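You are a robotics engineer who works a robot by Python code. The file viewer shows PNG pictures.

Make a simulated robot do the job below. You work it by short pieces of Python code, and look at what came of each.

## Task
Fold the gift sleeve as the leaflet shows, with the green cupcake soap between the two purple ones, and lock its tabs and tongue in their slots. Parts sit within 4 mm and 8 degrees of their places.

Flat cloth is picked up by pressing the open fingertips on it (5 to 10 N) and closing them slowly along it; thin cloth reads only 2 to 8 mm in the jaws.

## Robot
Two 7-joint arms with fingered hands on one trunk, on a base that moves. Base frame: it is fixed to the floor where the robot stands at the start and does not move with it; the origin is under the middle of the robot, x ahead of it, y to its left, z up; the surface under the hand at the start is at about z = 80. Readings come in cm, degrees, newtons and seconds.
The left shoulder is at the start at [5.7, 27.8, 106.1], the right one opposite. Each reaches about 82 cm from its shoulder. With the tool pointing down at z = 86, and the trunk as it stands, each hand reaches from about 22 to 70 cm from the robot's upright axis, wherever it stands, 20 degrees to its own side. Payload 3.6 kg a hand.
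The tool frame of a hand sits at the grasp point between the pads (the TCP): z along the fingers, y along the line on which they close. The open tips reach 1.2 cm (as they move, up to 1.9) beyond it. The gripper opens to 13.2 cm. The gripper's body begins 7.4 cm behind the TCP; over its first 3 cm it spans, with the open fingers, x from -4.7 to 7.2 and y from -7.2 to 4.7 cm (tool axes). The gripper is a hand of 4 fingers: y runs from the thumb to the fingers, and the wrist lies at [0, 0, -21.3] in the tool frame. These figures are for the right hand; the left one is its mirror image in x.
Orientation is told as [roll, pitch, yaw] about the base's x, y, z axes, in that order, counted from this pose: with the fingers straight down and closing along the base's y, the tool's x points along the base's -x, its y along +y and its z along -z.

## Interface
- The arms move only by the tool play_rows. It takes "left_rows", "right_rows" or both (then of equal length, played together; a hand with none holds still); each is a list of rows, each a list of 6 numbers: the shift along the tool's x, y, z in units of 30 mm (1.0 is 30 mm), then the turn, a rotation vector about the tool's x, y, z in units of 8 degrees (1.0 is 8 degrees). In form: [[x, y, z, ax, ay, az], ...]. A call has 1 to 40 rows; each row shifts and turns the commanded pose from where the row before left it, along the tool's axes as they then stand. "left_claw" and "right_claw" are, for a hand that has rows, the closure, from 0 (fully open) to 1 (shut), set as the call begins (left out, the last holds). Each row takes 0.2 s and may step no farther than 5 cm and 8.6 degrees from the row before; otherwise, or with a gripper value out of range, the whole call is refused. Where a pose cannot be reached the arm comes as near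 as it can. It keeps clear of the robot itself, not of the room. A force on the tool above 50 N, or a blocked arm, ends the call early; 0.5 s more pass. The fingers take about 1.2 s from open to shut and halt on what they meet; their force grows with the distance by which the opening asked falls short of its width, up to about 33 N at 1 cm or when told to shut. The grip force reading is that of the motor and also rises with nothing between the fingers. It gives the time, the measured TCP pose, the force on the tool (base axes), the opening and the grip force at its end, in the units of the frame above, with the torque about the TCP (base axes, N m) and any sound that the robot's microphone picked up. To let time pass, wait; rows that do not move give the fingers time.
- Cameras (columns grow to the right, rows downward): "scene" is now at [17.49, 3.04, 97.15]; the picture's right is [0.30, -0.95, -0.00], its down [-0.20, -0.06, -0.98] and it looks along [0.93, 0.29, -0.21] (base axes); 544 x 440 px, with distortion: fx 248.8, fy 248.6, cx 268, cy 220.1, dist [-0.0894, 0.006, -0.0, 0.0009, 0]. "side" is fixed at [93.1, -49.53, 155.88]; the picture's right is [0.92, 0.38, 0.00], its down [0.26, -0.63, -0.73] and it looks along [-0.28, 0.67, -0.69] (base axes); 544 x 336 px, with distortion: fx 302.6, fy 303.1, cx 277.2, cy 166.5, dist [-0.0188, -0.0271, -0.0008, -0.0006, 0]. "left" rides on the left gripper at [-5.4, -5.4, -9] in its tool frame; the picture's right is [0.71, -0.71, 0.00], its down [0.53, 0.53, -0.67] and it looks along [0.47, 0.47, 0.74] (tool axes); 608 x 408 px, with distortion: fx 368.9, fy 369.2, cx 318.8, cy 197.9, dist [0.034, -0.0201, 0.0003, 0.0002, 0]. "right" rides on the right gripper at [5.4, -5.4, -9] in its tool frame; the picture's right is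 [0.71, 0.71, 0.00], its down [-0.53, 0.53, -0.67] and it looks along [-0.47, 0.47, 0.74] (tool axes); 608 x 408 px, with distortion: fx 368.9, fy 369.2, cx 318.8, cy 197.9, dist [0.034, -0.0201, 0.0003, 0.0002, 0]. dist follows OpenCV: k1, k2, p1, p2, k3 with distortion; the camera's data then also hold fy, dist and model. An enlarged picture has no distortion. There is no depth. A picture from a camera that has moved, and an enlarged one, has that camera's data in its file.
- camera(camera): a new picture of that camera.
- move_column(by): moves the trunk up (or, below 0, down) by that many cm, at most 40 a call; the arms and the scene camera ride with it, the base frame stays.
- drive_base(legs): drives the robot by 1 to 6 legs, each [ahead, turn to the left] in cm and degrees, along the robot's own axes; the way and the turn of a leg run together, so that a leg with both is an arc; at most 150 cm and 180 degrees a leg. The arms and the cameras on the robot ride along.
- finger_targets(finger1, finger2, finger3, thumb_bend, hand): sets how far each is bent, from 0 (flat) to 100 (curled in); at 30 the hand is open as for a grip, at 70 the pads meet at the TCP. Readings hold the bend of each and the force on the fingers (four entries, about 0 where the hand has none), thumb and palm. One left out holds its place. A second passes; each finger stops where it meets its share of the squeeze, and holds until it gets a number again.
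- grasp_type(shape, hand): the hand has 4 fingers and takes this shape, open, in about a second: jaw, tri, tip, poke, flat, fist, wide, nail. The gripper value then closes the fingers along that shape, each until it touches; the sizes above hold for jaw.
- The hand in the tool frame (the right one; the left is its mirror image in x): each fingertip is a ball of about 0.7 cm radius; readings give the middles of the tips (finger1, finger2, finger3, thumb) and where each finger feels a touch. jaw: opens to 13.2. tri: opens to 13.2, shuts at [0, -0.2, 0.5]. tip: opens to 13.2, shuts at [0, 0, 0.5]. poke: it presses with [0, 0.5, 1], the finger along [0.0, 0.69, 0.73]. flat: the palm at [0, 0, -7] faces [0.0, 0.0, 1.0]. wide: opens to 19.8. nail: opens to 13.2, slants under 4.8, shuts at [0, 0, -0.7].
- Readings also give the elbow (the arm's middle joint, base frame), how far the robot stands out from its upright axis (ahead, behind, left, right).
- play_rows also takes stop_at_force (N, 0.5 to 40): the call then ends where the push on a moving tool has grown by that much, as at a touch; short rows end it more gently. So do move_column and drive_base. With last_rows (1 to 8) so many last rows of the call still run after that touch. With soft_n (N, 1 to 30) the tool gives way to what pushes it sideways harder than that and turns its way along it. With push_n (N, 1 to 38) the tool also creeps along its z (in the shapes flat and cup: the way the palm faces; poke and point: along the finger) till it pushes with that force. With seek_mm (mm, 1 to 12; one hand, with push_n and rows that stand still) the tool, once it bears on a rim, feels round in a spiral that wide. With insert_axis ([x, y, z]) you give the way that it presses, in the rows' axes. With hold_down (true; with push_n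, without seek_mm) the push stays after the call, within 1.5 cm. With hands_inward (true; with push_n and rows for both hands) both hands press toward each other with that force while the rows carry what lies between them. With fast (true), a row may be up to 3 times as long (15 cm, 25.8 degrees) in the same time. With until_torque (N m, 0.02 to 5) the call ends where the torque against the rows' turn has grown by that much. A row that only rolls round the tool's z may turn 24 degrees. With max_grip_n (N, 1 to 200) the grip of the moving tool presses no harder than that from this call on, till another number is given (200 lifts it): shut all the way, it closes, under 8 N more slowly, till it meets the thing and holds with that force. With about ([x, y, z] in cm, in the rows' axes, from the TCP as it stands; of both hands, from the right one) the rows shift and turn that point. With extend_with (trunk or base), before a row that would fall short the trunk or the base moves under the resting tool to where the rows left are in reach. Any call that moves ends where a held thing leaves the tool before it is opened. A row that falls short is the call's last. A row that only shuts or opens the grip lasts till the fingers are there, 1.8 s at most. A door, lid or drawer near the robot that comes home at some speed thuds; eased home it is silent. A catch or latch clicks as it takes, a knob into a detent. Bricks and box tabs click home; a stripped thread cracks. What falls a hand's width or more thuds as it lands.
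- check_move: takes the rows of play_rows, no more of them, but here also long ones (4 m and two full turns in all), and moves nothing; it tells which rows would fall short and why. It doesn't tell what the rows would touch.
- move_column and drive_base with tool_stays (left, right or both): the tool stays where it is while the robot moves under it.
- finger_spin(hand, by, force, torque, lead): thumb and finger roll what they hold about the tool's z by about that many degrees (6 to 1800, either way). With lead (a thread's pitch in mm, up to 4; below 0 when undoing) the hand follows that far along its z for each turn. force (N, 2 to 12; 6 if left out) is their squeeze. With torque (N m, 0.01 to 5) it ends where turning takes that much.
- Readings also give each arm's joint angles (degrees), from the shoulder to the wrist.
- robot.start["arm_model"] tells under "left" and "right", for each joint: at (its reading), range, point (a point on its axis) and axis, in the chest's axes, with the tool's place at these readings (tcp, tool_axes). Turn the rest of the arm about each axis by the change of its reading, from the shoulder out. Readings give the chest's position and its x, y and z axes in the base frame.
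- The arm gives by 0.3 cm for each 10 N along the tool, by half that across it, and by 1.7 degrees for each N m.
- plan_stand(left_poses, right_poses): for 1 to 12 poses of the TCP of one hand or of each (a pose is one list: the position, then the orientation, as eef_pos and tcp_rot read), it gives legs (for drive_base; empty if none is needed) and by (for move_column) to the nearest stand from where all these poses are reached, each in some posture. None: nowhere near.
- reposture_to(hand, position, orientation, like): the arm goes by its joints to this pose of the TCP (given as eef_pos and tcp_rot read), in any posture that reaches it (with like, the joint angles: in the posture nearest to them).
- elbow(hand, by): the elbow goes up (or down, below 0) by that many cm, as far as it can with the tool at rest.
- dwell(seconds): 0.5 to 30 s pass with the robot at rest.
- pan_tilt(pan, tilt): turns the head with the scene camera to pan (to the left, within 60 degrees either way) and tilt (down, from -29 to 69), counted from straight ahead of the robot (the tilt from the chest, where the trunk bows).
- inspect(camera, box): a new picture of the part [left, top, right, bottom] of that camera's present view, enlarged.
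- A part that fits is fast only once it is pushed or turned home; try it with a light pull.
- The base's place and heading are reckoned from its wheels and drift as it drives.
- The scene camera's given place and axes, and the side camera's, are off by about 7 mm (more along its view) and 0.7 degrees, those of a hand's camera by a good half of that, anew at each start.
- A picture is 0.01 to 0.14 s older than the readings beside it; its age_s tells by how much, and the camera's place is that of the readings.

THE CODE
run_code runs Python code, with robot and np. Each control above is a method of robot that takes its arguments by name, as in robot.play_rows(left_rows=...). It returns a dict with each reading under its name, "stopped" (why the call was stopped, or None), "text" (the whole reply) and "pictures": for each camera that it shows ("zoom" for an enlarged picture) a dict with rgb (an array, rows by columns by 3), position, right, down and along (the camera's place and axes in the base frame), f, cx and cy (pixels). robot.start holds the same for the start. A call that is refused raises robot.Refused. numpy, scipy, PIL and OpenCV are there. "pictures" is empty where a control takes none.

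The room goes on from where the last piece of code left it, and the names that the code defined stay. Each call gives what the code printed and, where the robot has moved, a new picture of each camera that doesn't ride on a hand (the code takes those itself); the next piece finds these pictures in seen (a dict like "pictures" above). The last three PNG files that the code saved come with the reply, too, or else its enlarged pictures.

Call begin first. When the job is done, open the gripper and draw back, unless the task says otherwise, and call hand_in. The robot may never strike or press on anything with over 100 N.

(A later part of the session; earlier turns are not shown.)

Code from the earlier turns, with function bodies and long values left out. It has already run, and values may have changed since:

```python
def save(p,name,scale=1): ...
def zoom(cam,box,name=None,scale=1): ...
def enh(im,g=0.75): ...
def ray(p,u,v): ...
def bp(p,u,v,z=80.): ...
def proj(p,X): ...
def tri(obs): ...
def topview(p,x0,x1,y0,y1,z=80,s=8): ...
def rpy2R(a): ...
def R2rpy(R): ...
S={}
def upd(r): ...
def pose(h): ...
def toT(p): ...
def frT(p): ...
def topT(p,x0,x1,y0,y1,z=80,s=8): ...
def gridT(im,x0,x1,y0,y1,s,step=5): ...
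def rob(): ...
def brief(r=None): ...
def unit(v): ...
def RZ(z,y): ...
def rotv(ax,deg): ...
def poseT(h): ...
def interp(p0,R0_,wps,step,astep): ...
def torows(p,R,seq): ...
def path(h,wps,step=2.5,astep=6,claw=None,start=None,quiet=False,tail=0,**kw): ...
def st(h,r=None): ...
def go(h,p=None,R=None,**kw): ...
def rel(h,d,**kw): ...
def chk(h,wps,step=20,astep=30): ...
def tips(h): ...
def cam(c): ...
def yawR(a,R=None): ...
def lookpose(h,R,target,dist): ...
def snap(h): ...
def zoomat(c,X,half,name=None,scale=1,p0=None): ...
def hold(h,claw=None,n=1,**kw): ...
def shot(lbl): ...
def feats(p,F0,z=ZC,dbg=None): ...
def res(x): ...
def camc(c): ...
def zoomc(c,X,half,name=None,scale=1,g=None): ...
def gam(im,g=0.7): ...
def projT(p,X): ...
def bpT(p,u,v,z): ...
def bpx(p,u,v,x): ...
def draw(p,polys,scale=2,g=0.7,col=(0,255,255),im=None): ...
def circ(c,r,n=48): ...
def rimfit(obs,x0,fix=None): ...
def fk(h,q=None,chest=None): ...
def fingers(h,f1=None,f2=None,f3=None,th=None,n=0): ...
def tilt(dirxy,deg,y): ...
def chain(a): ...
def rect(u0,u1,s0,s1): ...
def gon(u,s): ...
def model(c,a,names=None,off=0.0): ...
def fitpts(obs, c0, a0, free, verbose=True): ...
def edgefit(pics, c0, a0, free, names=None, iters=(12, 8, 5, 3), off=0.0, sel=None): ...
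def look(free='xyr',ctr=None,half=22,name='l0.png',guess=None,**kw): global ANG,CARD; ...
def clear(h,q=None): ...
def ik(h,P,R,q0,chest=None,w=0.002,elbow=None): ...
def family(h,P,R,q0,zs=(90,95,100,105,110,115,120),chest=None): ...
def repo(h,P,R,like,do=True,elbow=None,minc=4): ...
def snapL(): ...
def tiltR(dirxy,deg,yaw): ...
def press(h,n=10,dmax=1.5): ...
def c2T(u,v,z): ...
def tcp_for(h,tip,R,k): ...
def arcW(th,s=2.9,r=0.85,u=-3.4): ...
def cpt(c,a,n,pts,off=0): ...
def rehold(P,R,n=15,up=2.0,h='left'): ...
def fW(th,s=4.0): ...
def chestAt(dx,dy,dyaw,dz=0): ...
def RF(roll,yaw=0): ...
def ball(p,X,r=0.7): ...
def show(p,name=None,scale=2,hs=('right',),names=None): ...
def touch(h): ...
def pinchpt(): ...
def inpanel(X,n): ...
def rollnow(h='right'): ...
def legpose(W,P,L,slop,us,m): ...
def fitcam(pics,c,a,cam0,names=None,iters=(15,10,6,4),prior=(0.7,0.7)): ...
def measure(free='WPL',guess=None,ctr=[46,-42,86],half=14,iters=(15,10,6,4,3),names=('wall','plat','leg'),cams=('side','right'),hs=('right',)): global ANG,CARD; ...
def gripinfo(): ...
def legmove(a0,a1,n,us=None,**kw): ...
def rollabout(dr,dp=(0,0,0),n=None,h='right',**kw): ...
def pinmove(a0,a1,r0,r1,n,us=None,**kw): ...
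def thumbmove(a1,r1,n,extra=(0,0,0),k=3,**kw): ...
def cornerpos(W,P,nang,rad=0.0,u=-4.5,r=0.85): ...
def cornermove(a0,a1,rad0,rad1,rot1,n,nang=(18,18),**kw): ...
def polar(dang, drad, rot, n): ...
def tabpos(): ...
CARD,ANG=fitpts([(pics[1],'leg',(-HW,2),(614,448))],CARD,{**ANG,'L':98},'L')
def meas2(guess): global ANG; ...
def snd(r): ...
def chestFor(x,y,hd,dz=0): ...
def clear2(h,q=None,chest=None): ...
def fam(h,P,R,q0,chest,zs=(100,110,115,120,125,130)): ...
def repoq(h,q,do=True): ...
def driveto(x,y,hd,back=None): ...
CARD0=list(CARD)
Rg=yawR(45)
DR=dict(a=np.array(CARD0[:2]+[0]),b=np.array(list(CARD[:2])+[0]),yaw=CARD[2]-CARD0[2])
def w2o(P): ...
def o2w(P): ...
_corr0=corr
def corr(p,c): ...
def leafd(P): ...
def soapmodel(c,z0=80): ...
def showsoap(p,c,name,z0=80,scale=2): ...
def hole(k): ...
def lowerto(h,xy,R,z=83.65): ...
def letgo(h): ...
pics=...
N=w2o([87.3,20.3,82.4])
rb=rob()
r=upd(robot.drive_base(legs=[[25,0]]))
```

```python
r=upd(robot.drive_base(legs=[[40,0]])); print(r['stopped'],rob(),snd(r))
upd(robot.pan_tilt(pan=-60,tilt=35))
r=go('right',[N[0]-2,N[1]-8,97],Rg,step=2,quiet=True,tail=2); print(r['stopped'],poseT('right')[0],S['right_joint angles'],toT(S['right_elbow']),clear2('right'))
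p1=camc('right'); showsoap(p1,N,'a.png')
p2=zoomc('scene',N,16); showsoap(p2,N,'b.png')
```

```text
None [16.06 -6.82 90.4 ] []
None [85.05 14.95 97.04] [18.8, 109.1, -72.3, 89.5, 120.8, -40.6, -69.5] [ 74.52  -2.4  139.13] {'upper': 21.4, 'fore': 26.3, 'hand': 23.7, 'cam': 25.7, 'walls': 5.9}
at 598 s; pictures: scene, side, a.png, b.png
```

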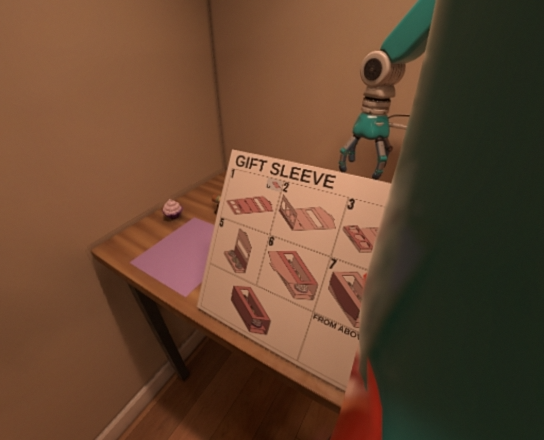

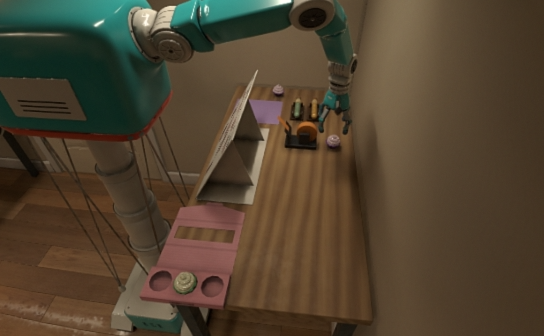

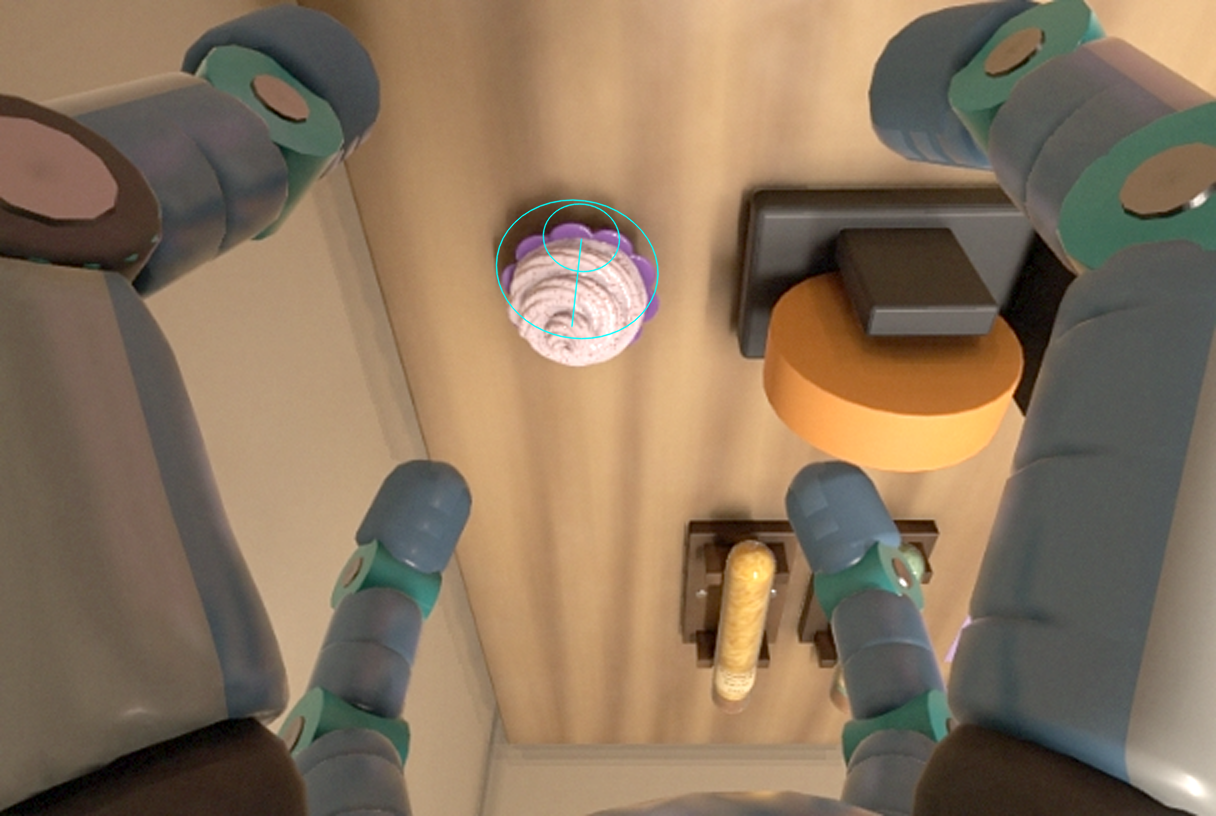

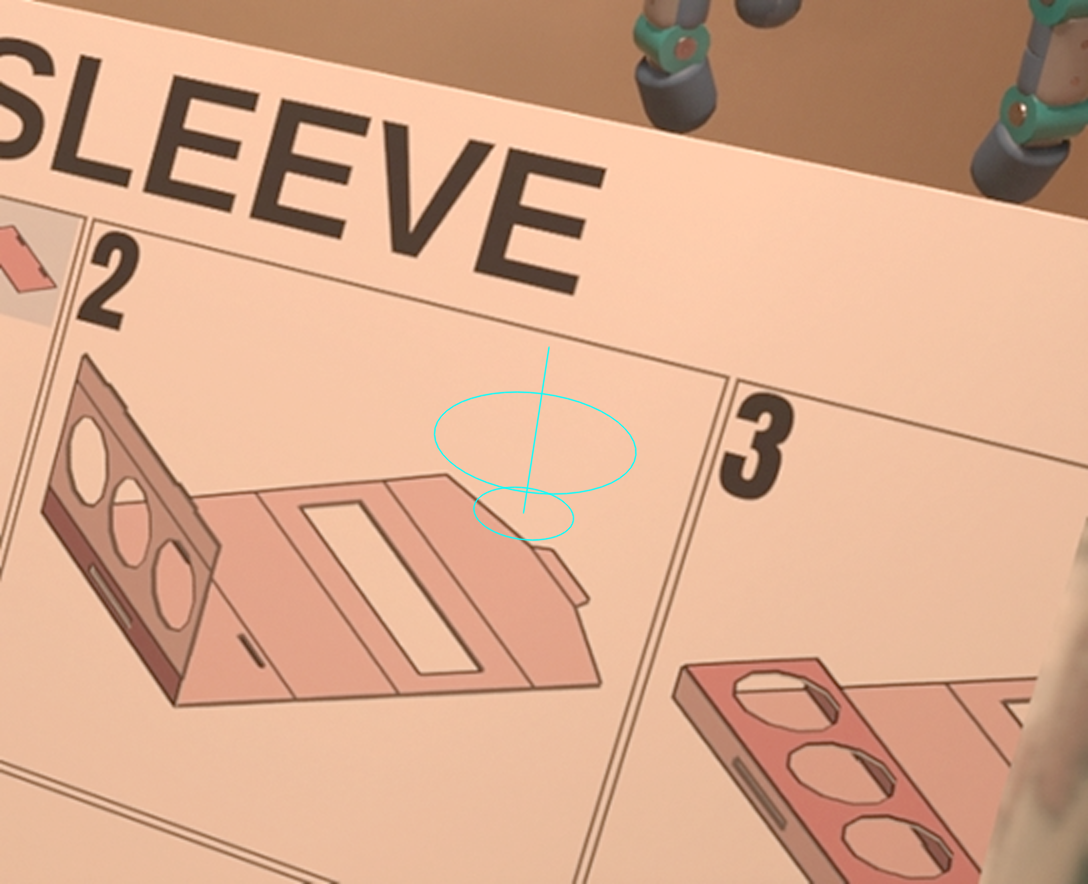

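```python
x,e=rimfit([(p1,[(572,223),(607,230),(530,237),(503,275),(656,272),(658,305),(645,257)])],N[:2],fix=(82.57,2.97)); print(x,e)
print('dispenser corner',bpT(p1,750/2,190/2,82),bpT(p1,742/2,355/2,82),'roll edge',bpT(p1,765/2,365/2,86.5),'wall',bpT(p1,385/2,300/2,80))
N=np.r_[x,82.35]
r=go('right',[N[0],N[1]-2,91],Rg,step=2,quiet=True,tail=2); print(r['stopped'],poseT('right')[0],S['right_joint angles'],clear2('right'))
p1=camc('right'); showsoap(p1,N,'a.png')
p3=zoomc('side',N+[0,0,5],16); showsoap(p3,N,'b.png')
```

```text
[86.89 23.75] [ 0.04 -0.03  0.   -0.01  0.04  0.   -0.04]
dispenser corner [80.84 19.78 82.  ] [80.39 27.11 82.  ] roll edge [80.4  23.93 86.5 ] wall [95.35 25.78 80.  ]
None [86.73 21.79 90.91] [25.0, 89.9, -69.3, 66.7, 113.3, -49.9, -69.6] {'upper': 18.5, 'fore': 23.9, 'hand': 25.7, 'cam': 28.0, 'walls': 4.0}
at 600 s; pictures: scene, side, a.png, b.png
```

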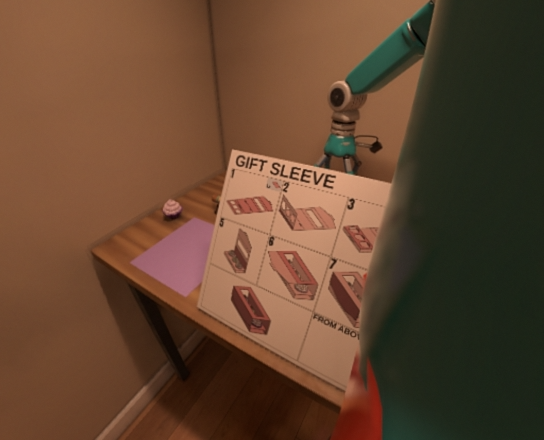

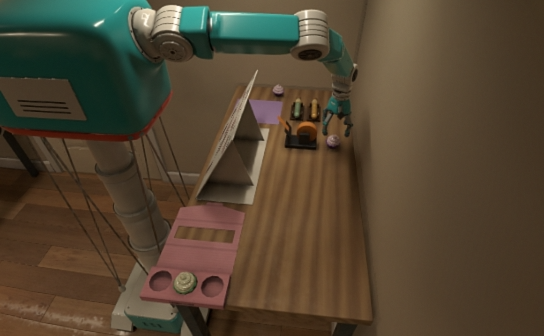

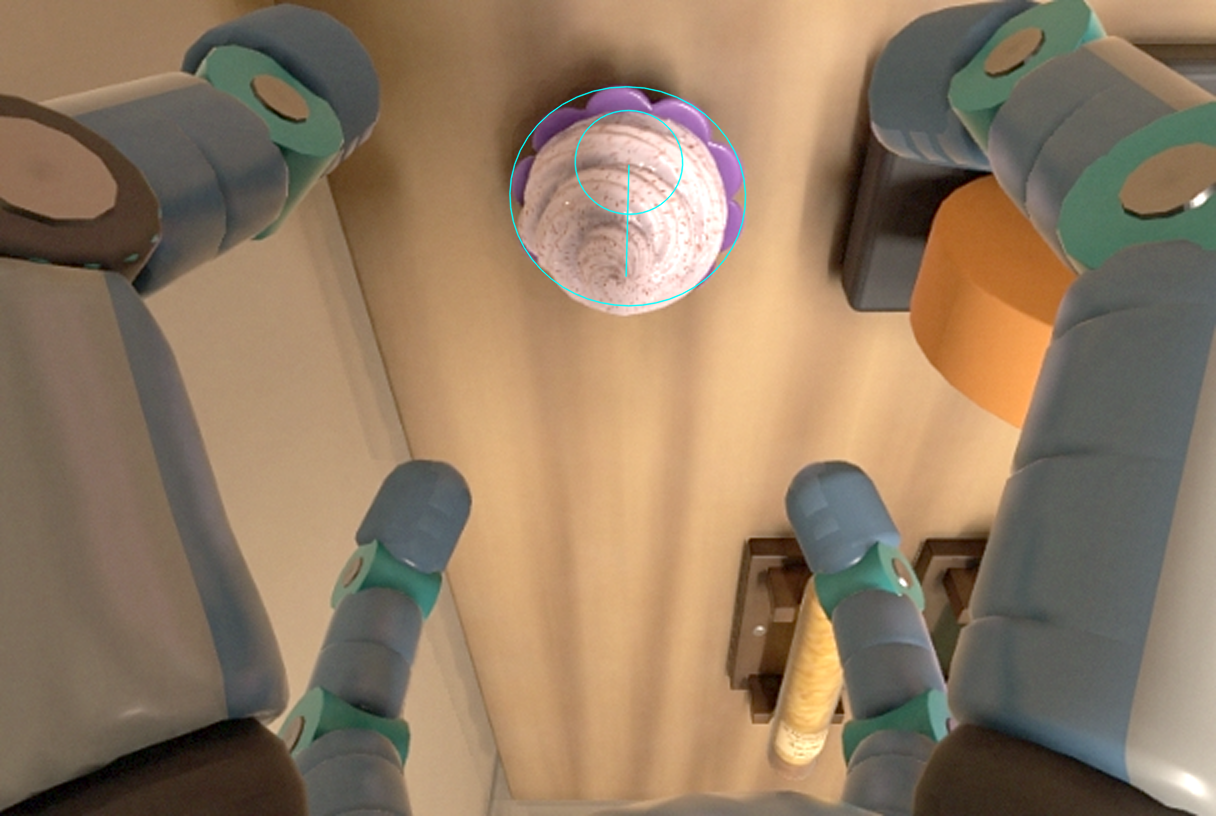

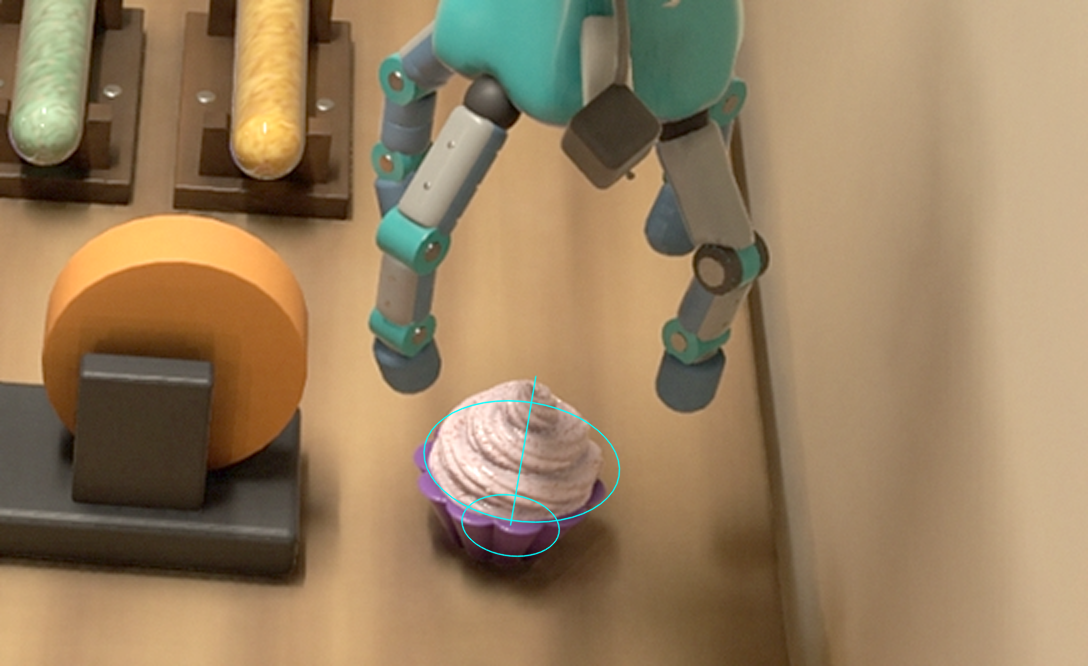

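```python
def grab(h,N,R):
    r=go(h,[N[0],N[1],88],R,claw=0.36,tail=2,quiet=True)
    r=go(h,N,R,step=1,stop_at_force=4,tail=2,quiet=True); print(r['stopped'],poseT(h)[0],toT(S[h+'_mean force']))
    if r['stopped']: return False
    if np.linalg.norm(poseT(h)[0]-N)>0.15: r=go(h,N,R,tail=2,quiet=True); print(poseT(h)[0])
    for c in(0.45,0.52,0.58,0.62,0.66,0.70):
        r=hold(h,c,n=3,max_grip_n=4); print(c,S[h+'_grip_width'],S[h+'_finger forces'],toT(S[h+'_mean force']))
    return True
if grab('right',N,Rg):
    r=rel('right',[0,0,2],step=0.5,tail=3); print(toT(S['right_mean force']))
p1=camc('right'); showsoap(p1,N,'a.png',82)
p3=zoomc('side',N+[0,0,5],16); showsoap(p3,N,'b.png',82); print(clear2('right'))
```

```text
None [86.89 23.56 82.41] [-0.02  0.41 -0.18]
[86.99 23.89 82.33]
0.45 7.29 [0.0, 0.1, 0.0, 0.0, 0.0, 0.1] [-0.21 -0.2  -0.08]
0.52 6.34 [0.0, 0.0, 0.0, 0.1, 0.0, 0.0] [ 0.04  0.01 -0.05]
0.58 5.62 [0.0, 0.0, 0.1, 0.1, 0.1, 0.1] [ 0.08 -0.   -0.25]
0.62 4.9 [1.0, 0.9, 1.0, 0.0, 1.1, 0.1] [-0.08 -0.03  0.01]
0.66 4.99 [2.3, 2.5, 2.5, 0.1, 2.3, 0.0] [0.4  0.15 0.08]
0.7 4.99 [2.3, 2.3, 2.7, 0.0, 2.2, 0.0] [ 0.06 -0.1  -0.18]
  >> right_touch: [[2.56, 0.07, 0.19], [0.05, 2.49, 0.26], [-2.49, -0.01, 0.16], [0.06, -2.75, -0.21]]
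right p [87.04 23.89 84.37] z [-0.  0. -1.] y [-0.71  0.71  0.  ] F [ 0.28  0.23 -0.2 ] w 4.99 ff [2.3, 2.3, 2.6, 0.0, 2.2, 0.0]
[ 0.05 -0.07 -0.95]
{'upper': 14.7, 'fore': 18.8, 'hand': 25.9, 'cam': 29.8, 'walls': 3.9}
at 613 s; pictures: scene, side, a.png, b.png
```

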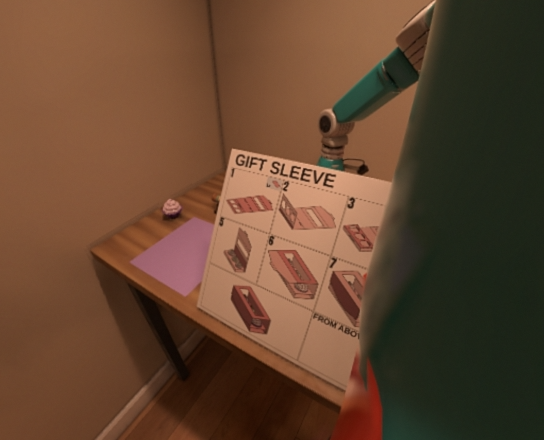

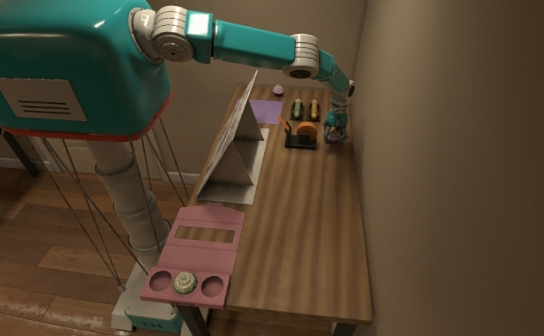

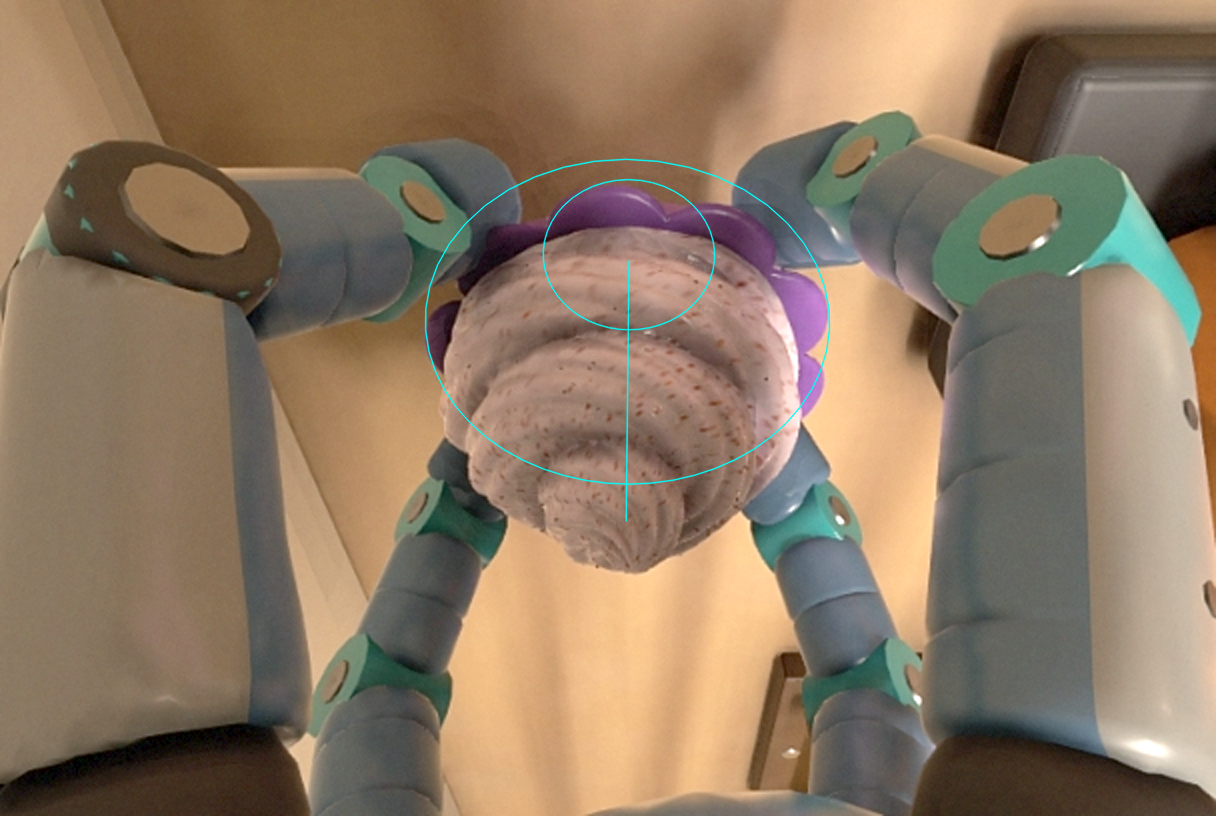

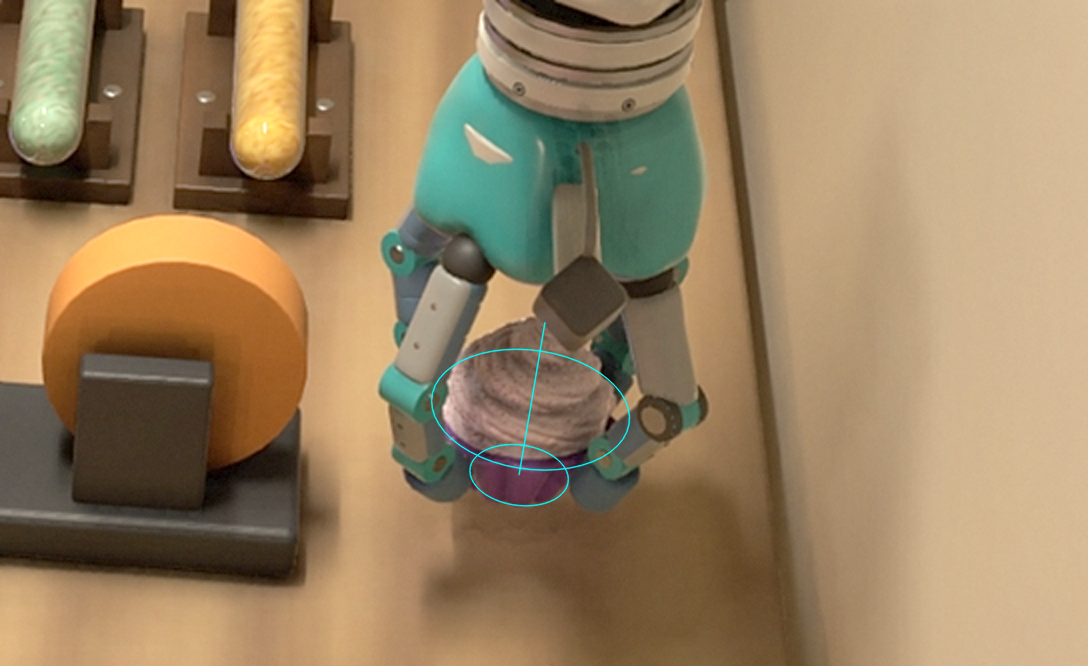

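```python
r=go('right',[87,23.9,95],Rg,step=1.5,quiet=True); r=go('right',[84,21,96],Rg,step=1.5,quiet=True,tail=2); print(r['stopped'],S['right_grip_width'],S['right_finger forces'],clear2('right'))
r=upd(robot.drive_base(legs=[[-30,0]])); print(r['stopped'],rob(),snd(r),S['right_grip_width'],S['right_finger forces'])
if not r['stopped']:
    r=upd(robot.drive_base(legs=[[-35,0]])); print(r['stopped'],rob(),snd(r),S['right_grip_width'],S['right_finger forces'])
upd(robot.pan_tilt(pan=-50,tilt=45))
print(poseT('right')[0])
def redrift(cams=('scene',),iters=(30,20,12,8,5,3),names=('floor','wall','plat','back','top')):
    global CARD
    pics=measure('xyr',names=names,cams=cams,ctr=list(cpt(CARD,ANG,'floor',(0,8))[0]+[0,0,2]),half=18,iters=iters,hs=())
    ps=_corr0(zoomat('side',[48,-38,82],14),'side'); c,_=edgefit([ps],CARD0,ANG,'xyr',names=names,iters=(8,5,3)); print('true',c)
    return pics,c
pics,c=redrift()
```

```text
None 4.99 [2.3, 2.2, 2.5, 0.0, 2.0, 0.0] {'upper': 20.3, 'fore': 24.9, 'hand': 22.7, 'cam': 24.8, 'walls': 7.0}
None [ 16.36 -37.58  90.9 ] [] 4.77 [2.2, 3.1, 2.3, 0.1, 2.4, 0.1]
None [ 16.98 -72.82  90.2 ] [] 4.77 [2.2, 3.0, 2.3, 0.1, 2.3, 0.0]
[ 84.51 -44.96  96.09]
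fit [ 48.96 -44.44   0.84] {'W': 92.1, 'P': 87.1, 'L': 90.0, 'Z': 0.0} n 368 med 0.31
fit [ 48.01 -45.43   0.49] {'W': 92.1, 'P': 87.1, 'L': 90.0, 'Z': 0.0} n 103 med 0.27
true [np.float64(48.00699966926879), np.float64(-45.42532392439033), np.float64(0.4891152120884235)]
at 623 s; pictures: scene, side, l0.png
```

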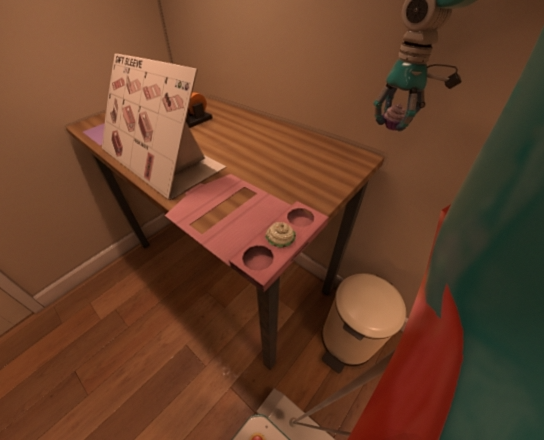

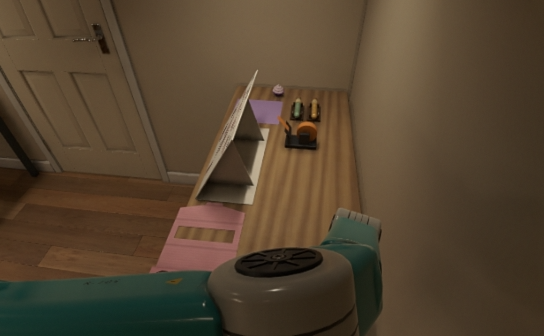

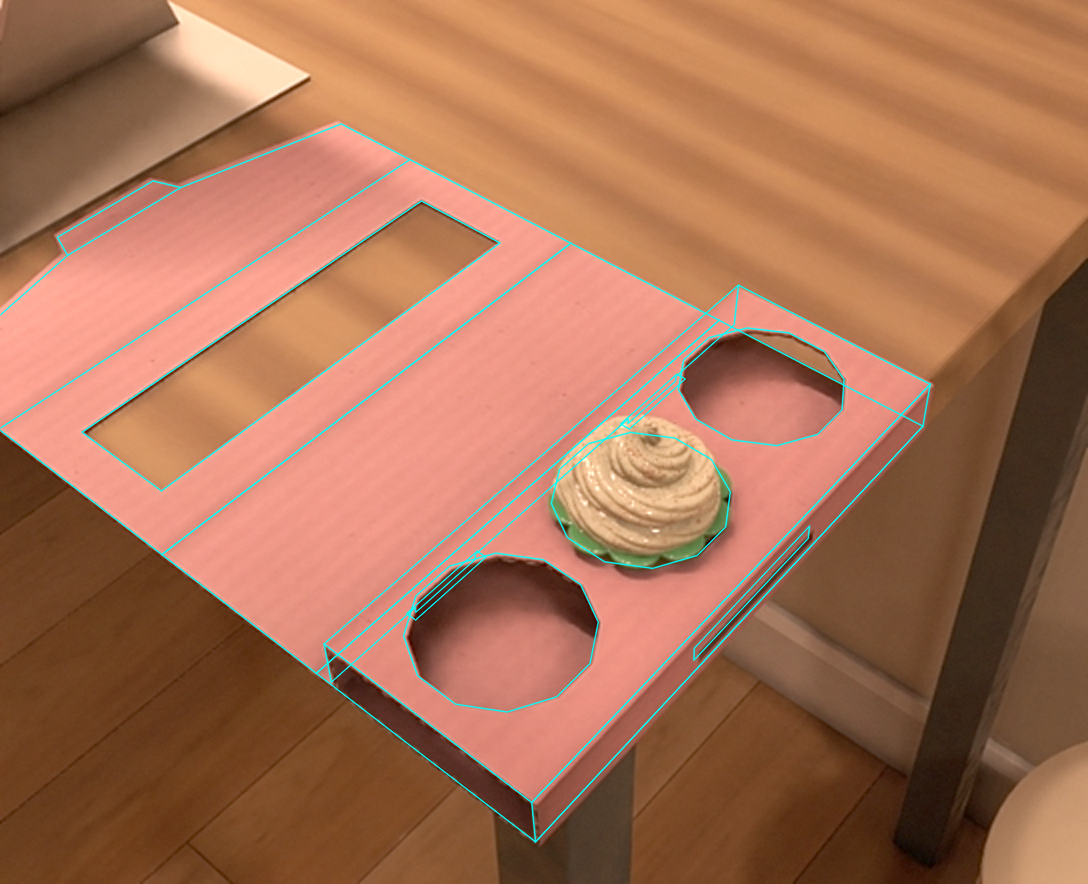

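```python
DR.update(b=np.array(list(CARD[:2])+[0]),yaw=CARD[2]-CARD0[2])
H=hole(1); print(H)
r=go('right',[72,-38,91],Rg,step=2,quiet=True)
r=go('right',[H[0],H[1],89],Rg,step=2,tail=3,quiet=True); print(r['stopped'],poseT('right')[0],S['right_joint angles'],clear2('right'))
lowerto('right',H[:2],Rg,83.8)
p=poseT('right')[0]
p1=camc('right'); c,a=edgefit([p1],CARD,ANG,'xyr',names=('wall','plat','top','back'),iters=(14,10,6,4,3)); Hc=cpt(c,a,'plat',(6.82,4.5))[0]; print(Hc)
save(draw(p1,model(c,a)+soapmodel(Hc,p[2]-2.2),2),'a.png')
p2=zoomc('scene',H,9); showsoap(p2,H,'b.png',z0=p[2]-2.3)
```

```text
[ 55.72 -39.77  82.21]
None [ 55.54 -39.7   88.82] [35.5, 75.7, -70.5, 112.6, 65.1, -61.3, 5.7] {'upper': 46.7, 'fore': 24.5, 'hand': 24.2, 'cam': 35.3, 'walls': 16.5}
None [ 55.68 -39.7   83.87] [-0.14  0.02 -0.56]
fit [ 48.96 -44.34   0.85] {'W': 92.1, 'P': 87.1, 'L': 90.0, 'Z': 0.0} n 137 med 1.27
[ 55.71 -39.66  82.21]
at 632 s; pictures: scene, side, a.png, b.png
```

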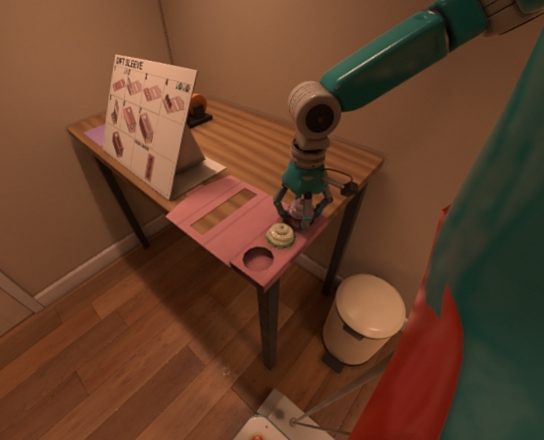

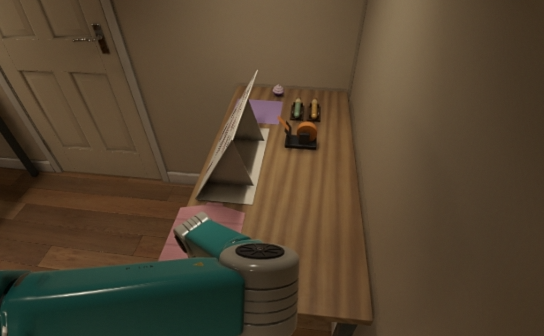

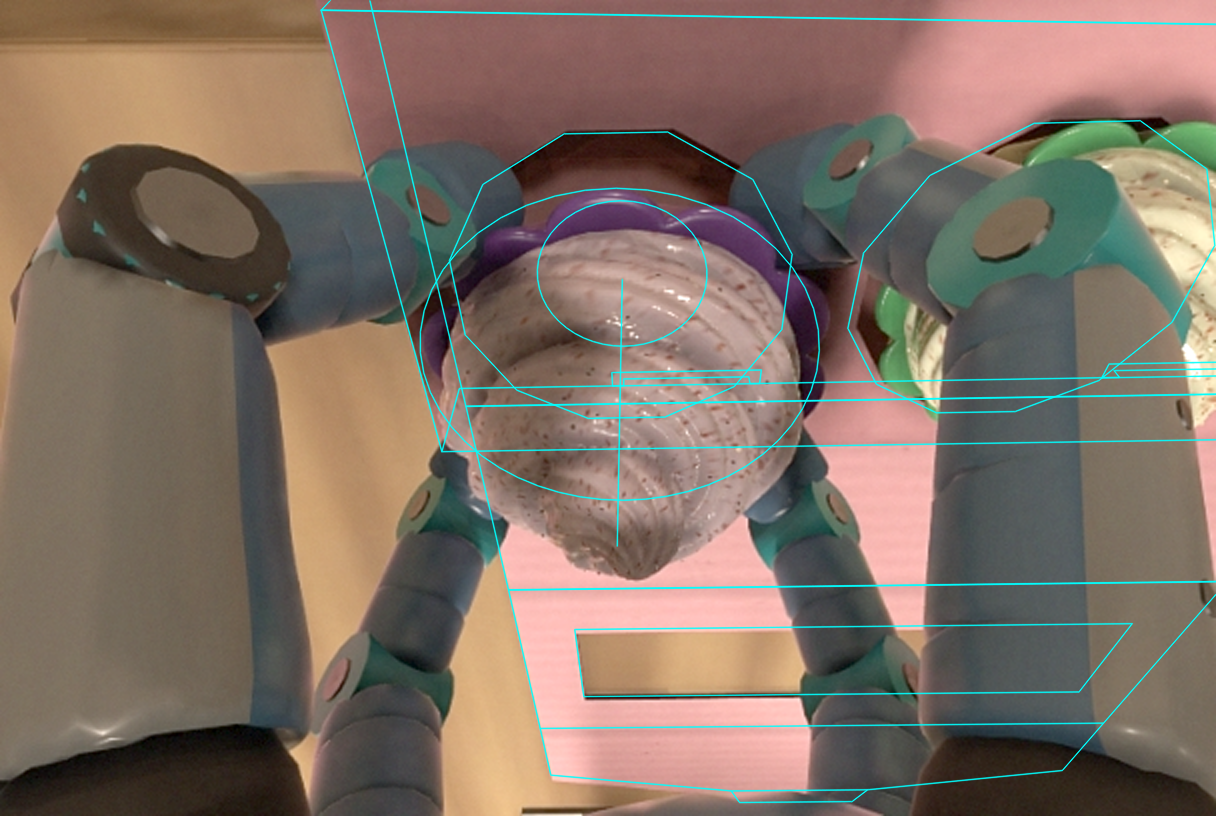

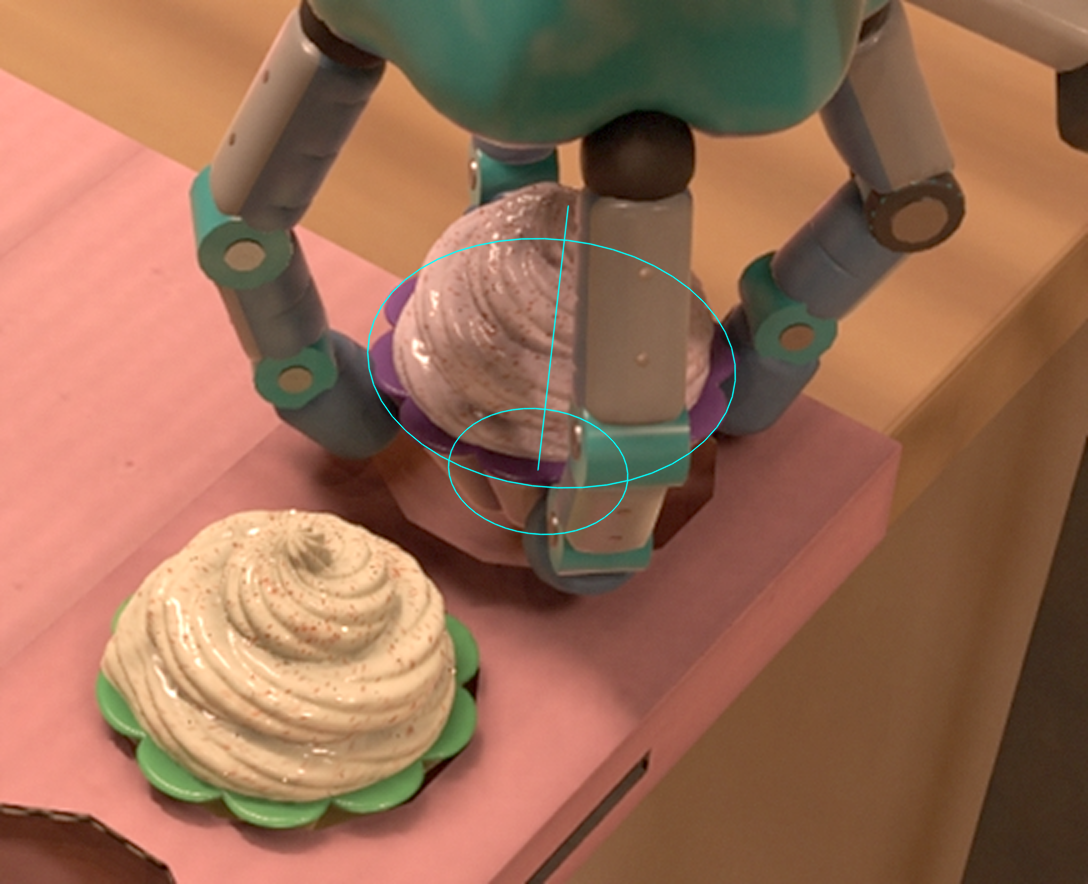

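```python
r=go('right',[55.8,-39.72,83.55],Rg,step=0.2,tail=2,quiet=True); print(poseT('right')[0],toT(S['right_mean force']))
letgo('right')
r=rel('right',[0,0,6],step=1,tail=2,quiet=True)
r=go('right',[52,-44,92],Rg,step=2,tail=2,quiet=True)
pics=measure('xyr',names=('floor','wall','plat','back','top'),cams=('right','scene'),ctr=[51,-39,82],half=12,iters=(8,6,4,3),hs=())
for i in(0,1): save(draw(pics[i],soapmodel(hole(0),80.1)+soapmodel(hole(1),80.1),2),f'l{i}.png')
```

```text
[ 55.79 -39.8   83.56] [ 0.11 -0.12 -0.77]
0.62 4.95 [0.8, 0.3, 0.4, 0.0, 0.1, 0.0] [] None
0.595 5.3 [0.5, 0.3, 0.1, 0.0, 0.4, 0.0] [] None
0.57 5.58 [0.6, 0.3, 0.2, 0.0, 0.4, 0.0] [] None
0.545 6.12 [0.1, 0.0, 0.1, 0.0, 0.0, 0.1] [] None
0.52 6.39 [0.1, 0.1, 0.1, 0.0, 0.0, 0.0] [] None
0.49 6.73 [0.0, 0.1, 0.0, 0.0, 0.0, 0.0] [] None
0.45 7.22 [0.0, 0.0, 0.0, 0.1, 0.0, 0.1] [] None
0.4 7.78 [0.0, 0.1, 0.0, 0.0, 0.0, 0.0] [] None
fit [ 49.   -44.46   1.01] {'W': 92.1, 'P': 87.1, 'L': 90.0, 'Z': 0.0} n 566 med 0.94
at 643 s; pictures: scene, side, l0.png, l1.png
```

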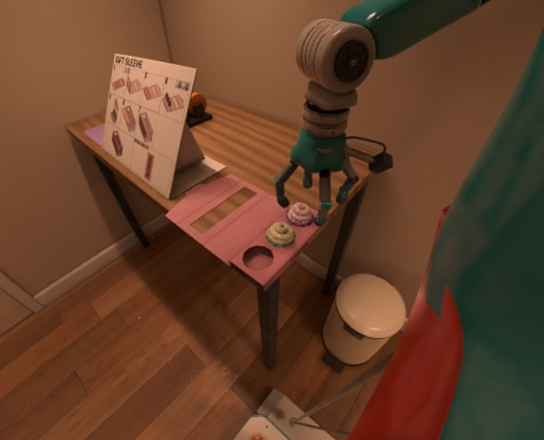

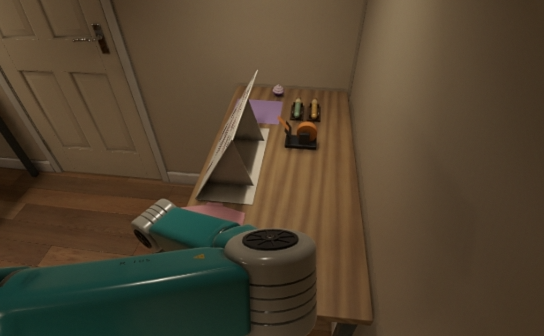

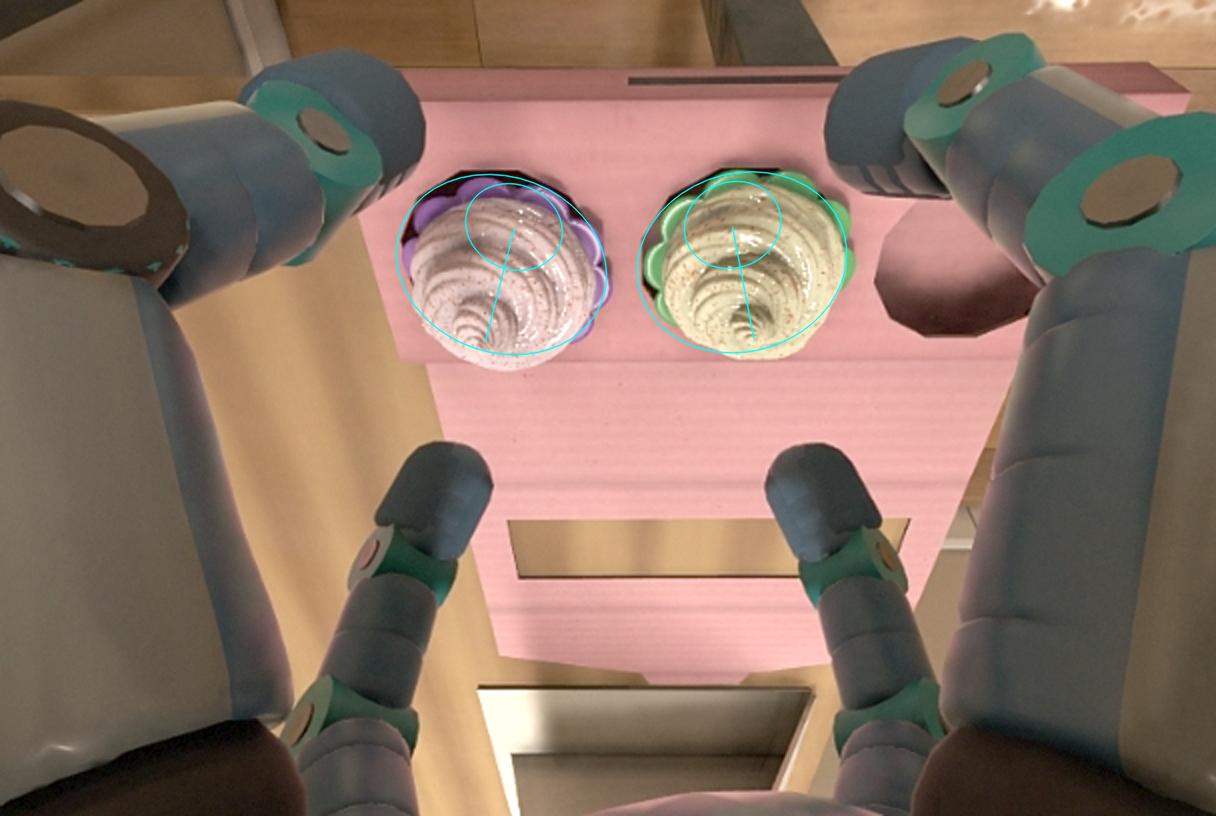

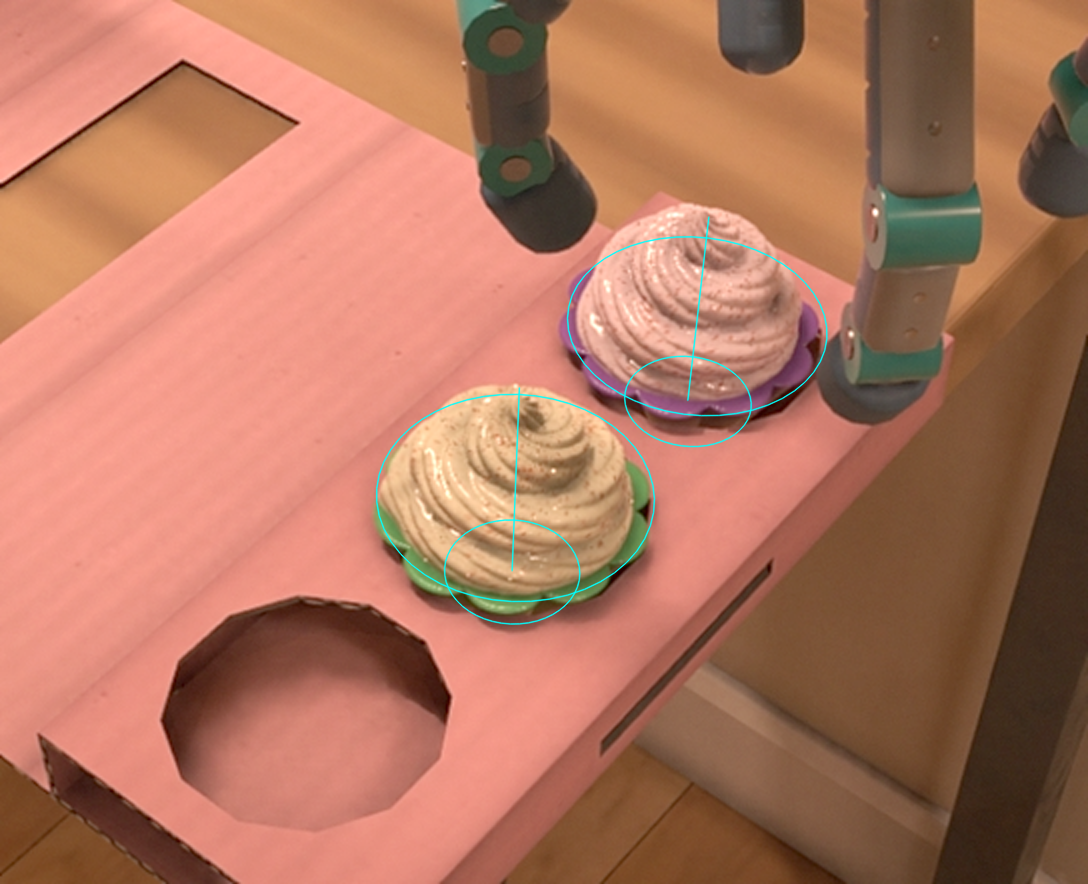

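```python
r=go('right',[74,-43,106],Rg,step=3,claw=0.3,quiet=True); print(r['stopped'],poseT('right')[0],S['right_joint angles'],toT(S['right_elbow']))
rb=rob(); Fp=w2o([61.7,57.1,82.35]); print(Fp,rb)
print([min(clear2('right',None,chestFor(rb[0],y,rb[2])).values()) for y in range(-70,20,10)])
fam('right',Fp,Rg,[42,71,-69,82,82,-58,-25],chestFor(16,11,91),zs=(120,125,130))
r=upd(robot.drive_base(legs=[[0,1]])); print(rob())
r=upd(robot.drive_base(legs=[[50,0]])); print(r['stopped'],rob(),snd(r))
if not r['stopped']:
    r=upd(robot.drive_base(legs=[[float(11-rob()[1]),0]])); print(r['stopped'],rob(),snd(r))
upd(robot.pan_tilt(pan=-45,tilt=42)); print(poseT('right')[0])
p2=zoomc('scene',Fp,16); showsoap(p2,Fp,'b.png')
```

```text
None [ 73.91 -43.03 105.81] [36.8, 112.5, -65.2, 108.8, 104.5, -58.3, -38.9] [ 74.27 -68.25 141.63]
[61.44 58.23 82.35] [ 16.41 -72.82  90.3 ]
[15.3, 15.3, 14.9, 12.4, 12.5, 12.7, 12.8, 12.9, 14.9]
120 [ 46.  56. -76.  62.  84. -56. -28.] 0.0 sh [ 44.  15. 132.] elbow [ 66.  35. 120.] cam [ 0. -8.] {'upper': 10.3, 'fore': 10.9, 'hand': 22.7, 'cam': 18.5, 'walls': 1.8}
125 [  62.   55. -110.   62.  108.  -41.  -30.] 0.0 sh [ 44.  15. 132.] elbow [ 64.  39. 125.] cam [ 0. -8.] {'upper': 14.2, 'fore': 14.4, 'hand': 22.7, 'cam': 18.5, 'walls': 1.8}
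130 [  77.   46. -146.   62.  152.  -28.  -50.] 0.0 sh [ 44.  16. 133.] elbow [ 59.  43. 128.] cam [-0. -8.] {'upper': 17.3, 'fore': 16.9, 'hand': 22.7, 'cam': 18.5, 'walls': 1.8}
[ 16.68 -72.91  91.2 ]
None [ 15.15 -21.9   91.2 ] []
None [14.65 11.53 91.1 ] []
[ 71.81  41.97 105.52]
at 653 s; pictures: scene, side, b.png
```

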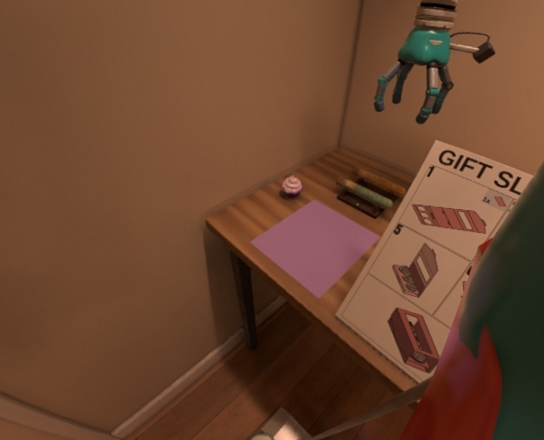

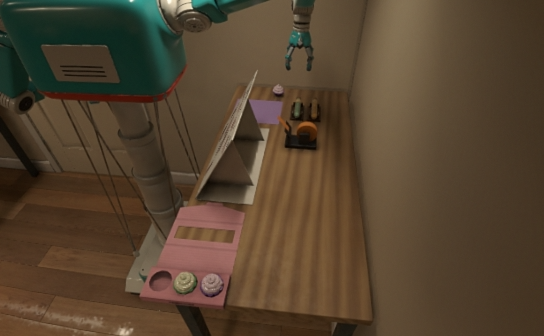

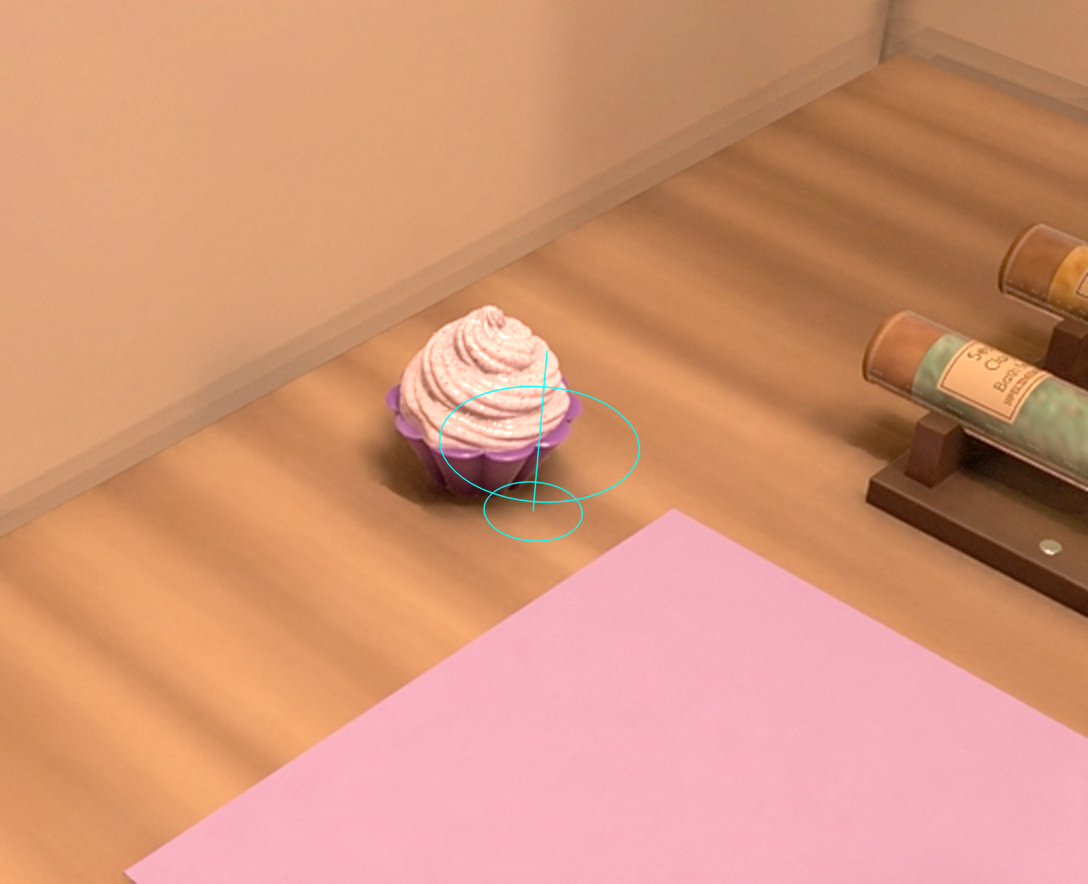

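```python
x,e=rimfit([(p2,[(386,398),(398,428),(465,460),(505,460),(570,432),(583,408)])],Fp[:2],fix=(82.57,2.97)); print(x,e)
print('table edge',bpT(p2,5/2,535/2,80),bpT(p2,880/2,63/2,80))
Fp=np.r_[x,82.35]
r=go('right',[Fp[0]+2,Fp[1]-10,98],Rg,step=2,quiet=True); r=go('right',[Fp[0],Fp[1]-5,92],Rg,step=2,quiet=True,tail=2); print(r['stopped'],poseT('right')[0],S['right_joint angles'],clear2('right'))
p1=camc('right'); showsoap(p1,Fp,'a.png')
p2=zoomc('scene',Fp+[0,0,6],22); showsoap(p2,Fp,'b.png')
```

```text
[61.73 60.71] [ 0.02 -0.02  0.04 -0.01 -0.05  0.05]
table edge [49.01 68.52 80.  ] [94.58 68.52 80.  ]
None [61.63 55.71 91.98] [43.5, 72.3, -65.6, 85.2, 82.6, -65.5, -21.7] {'upper': 15.6, 'fore': 15.1, 'hand': 20.1, 'cam': 14.0, 'walls': 4.3}
at 657 s; pictures: scene, side, a.png, b.png
```

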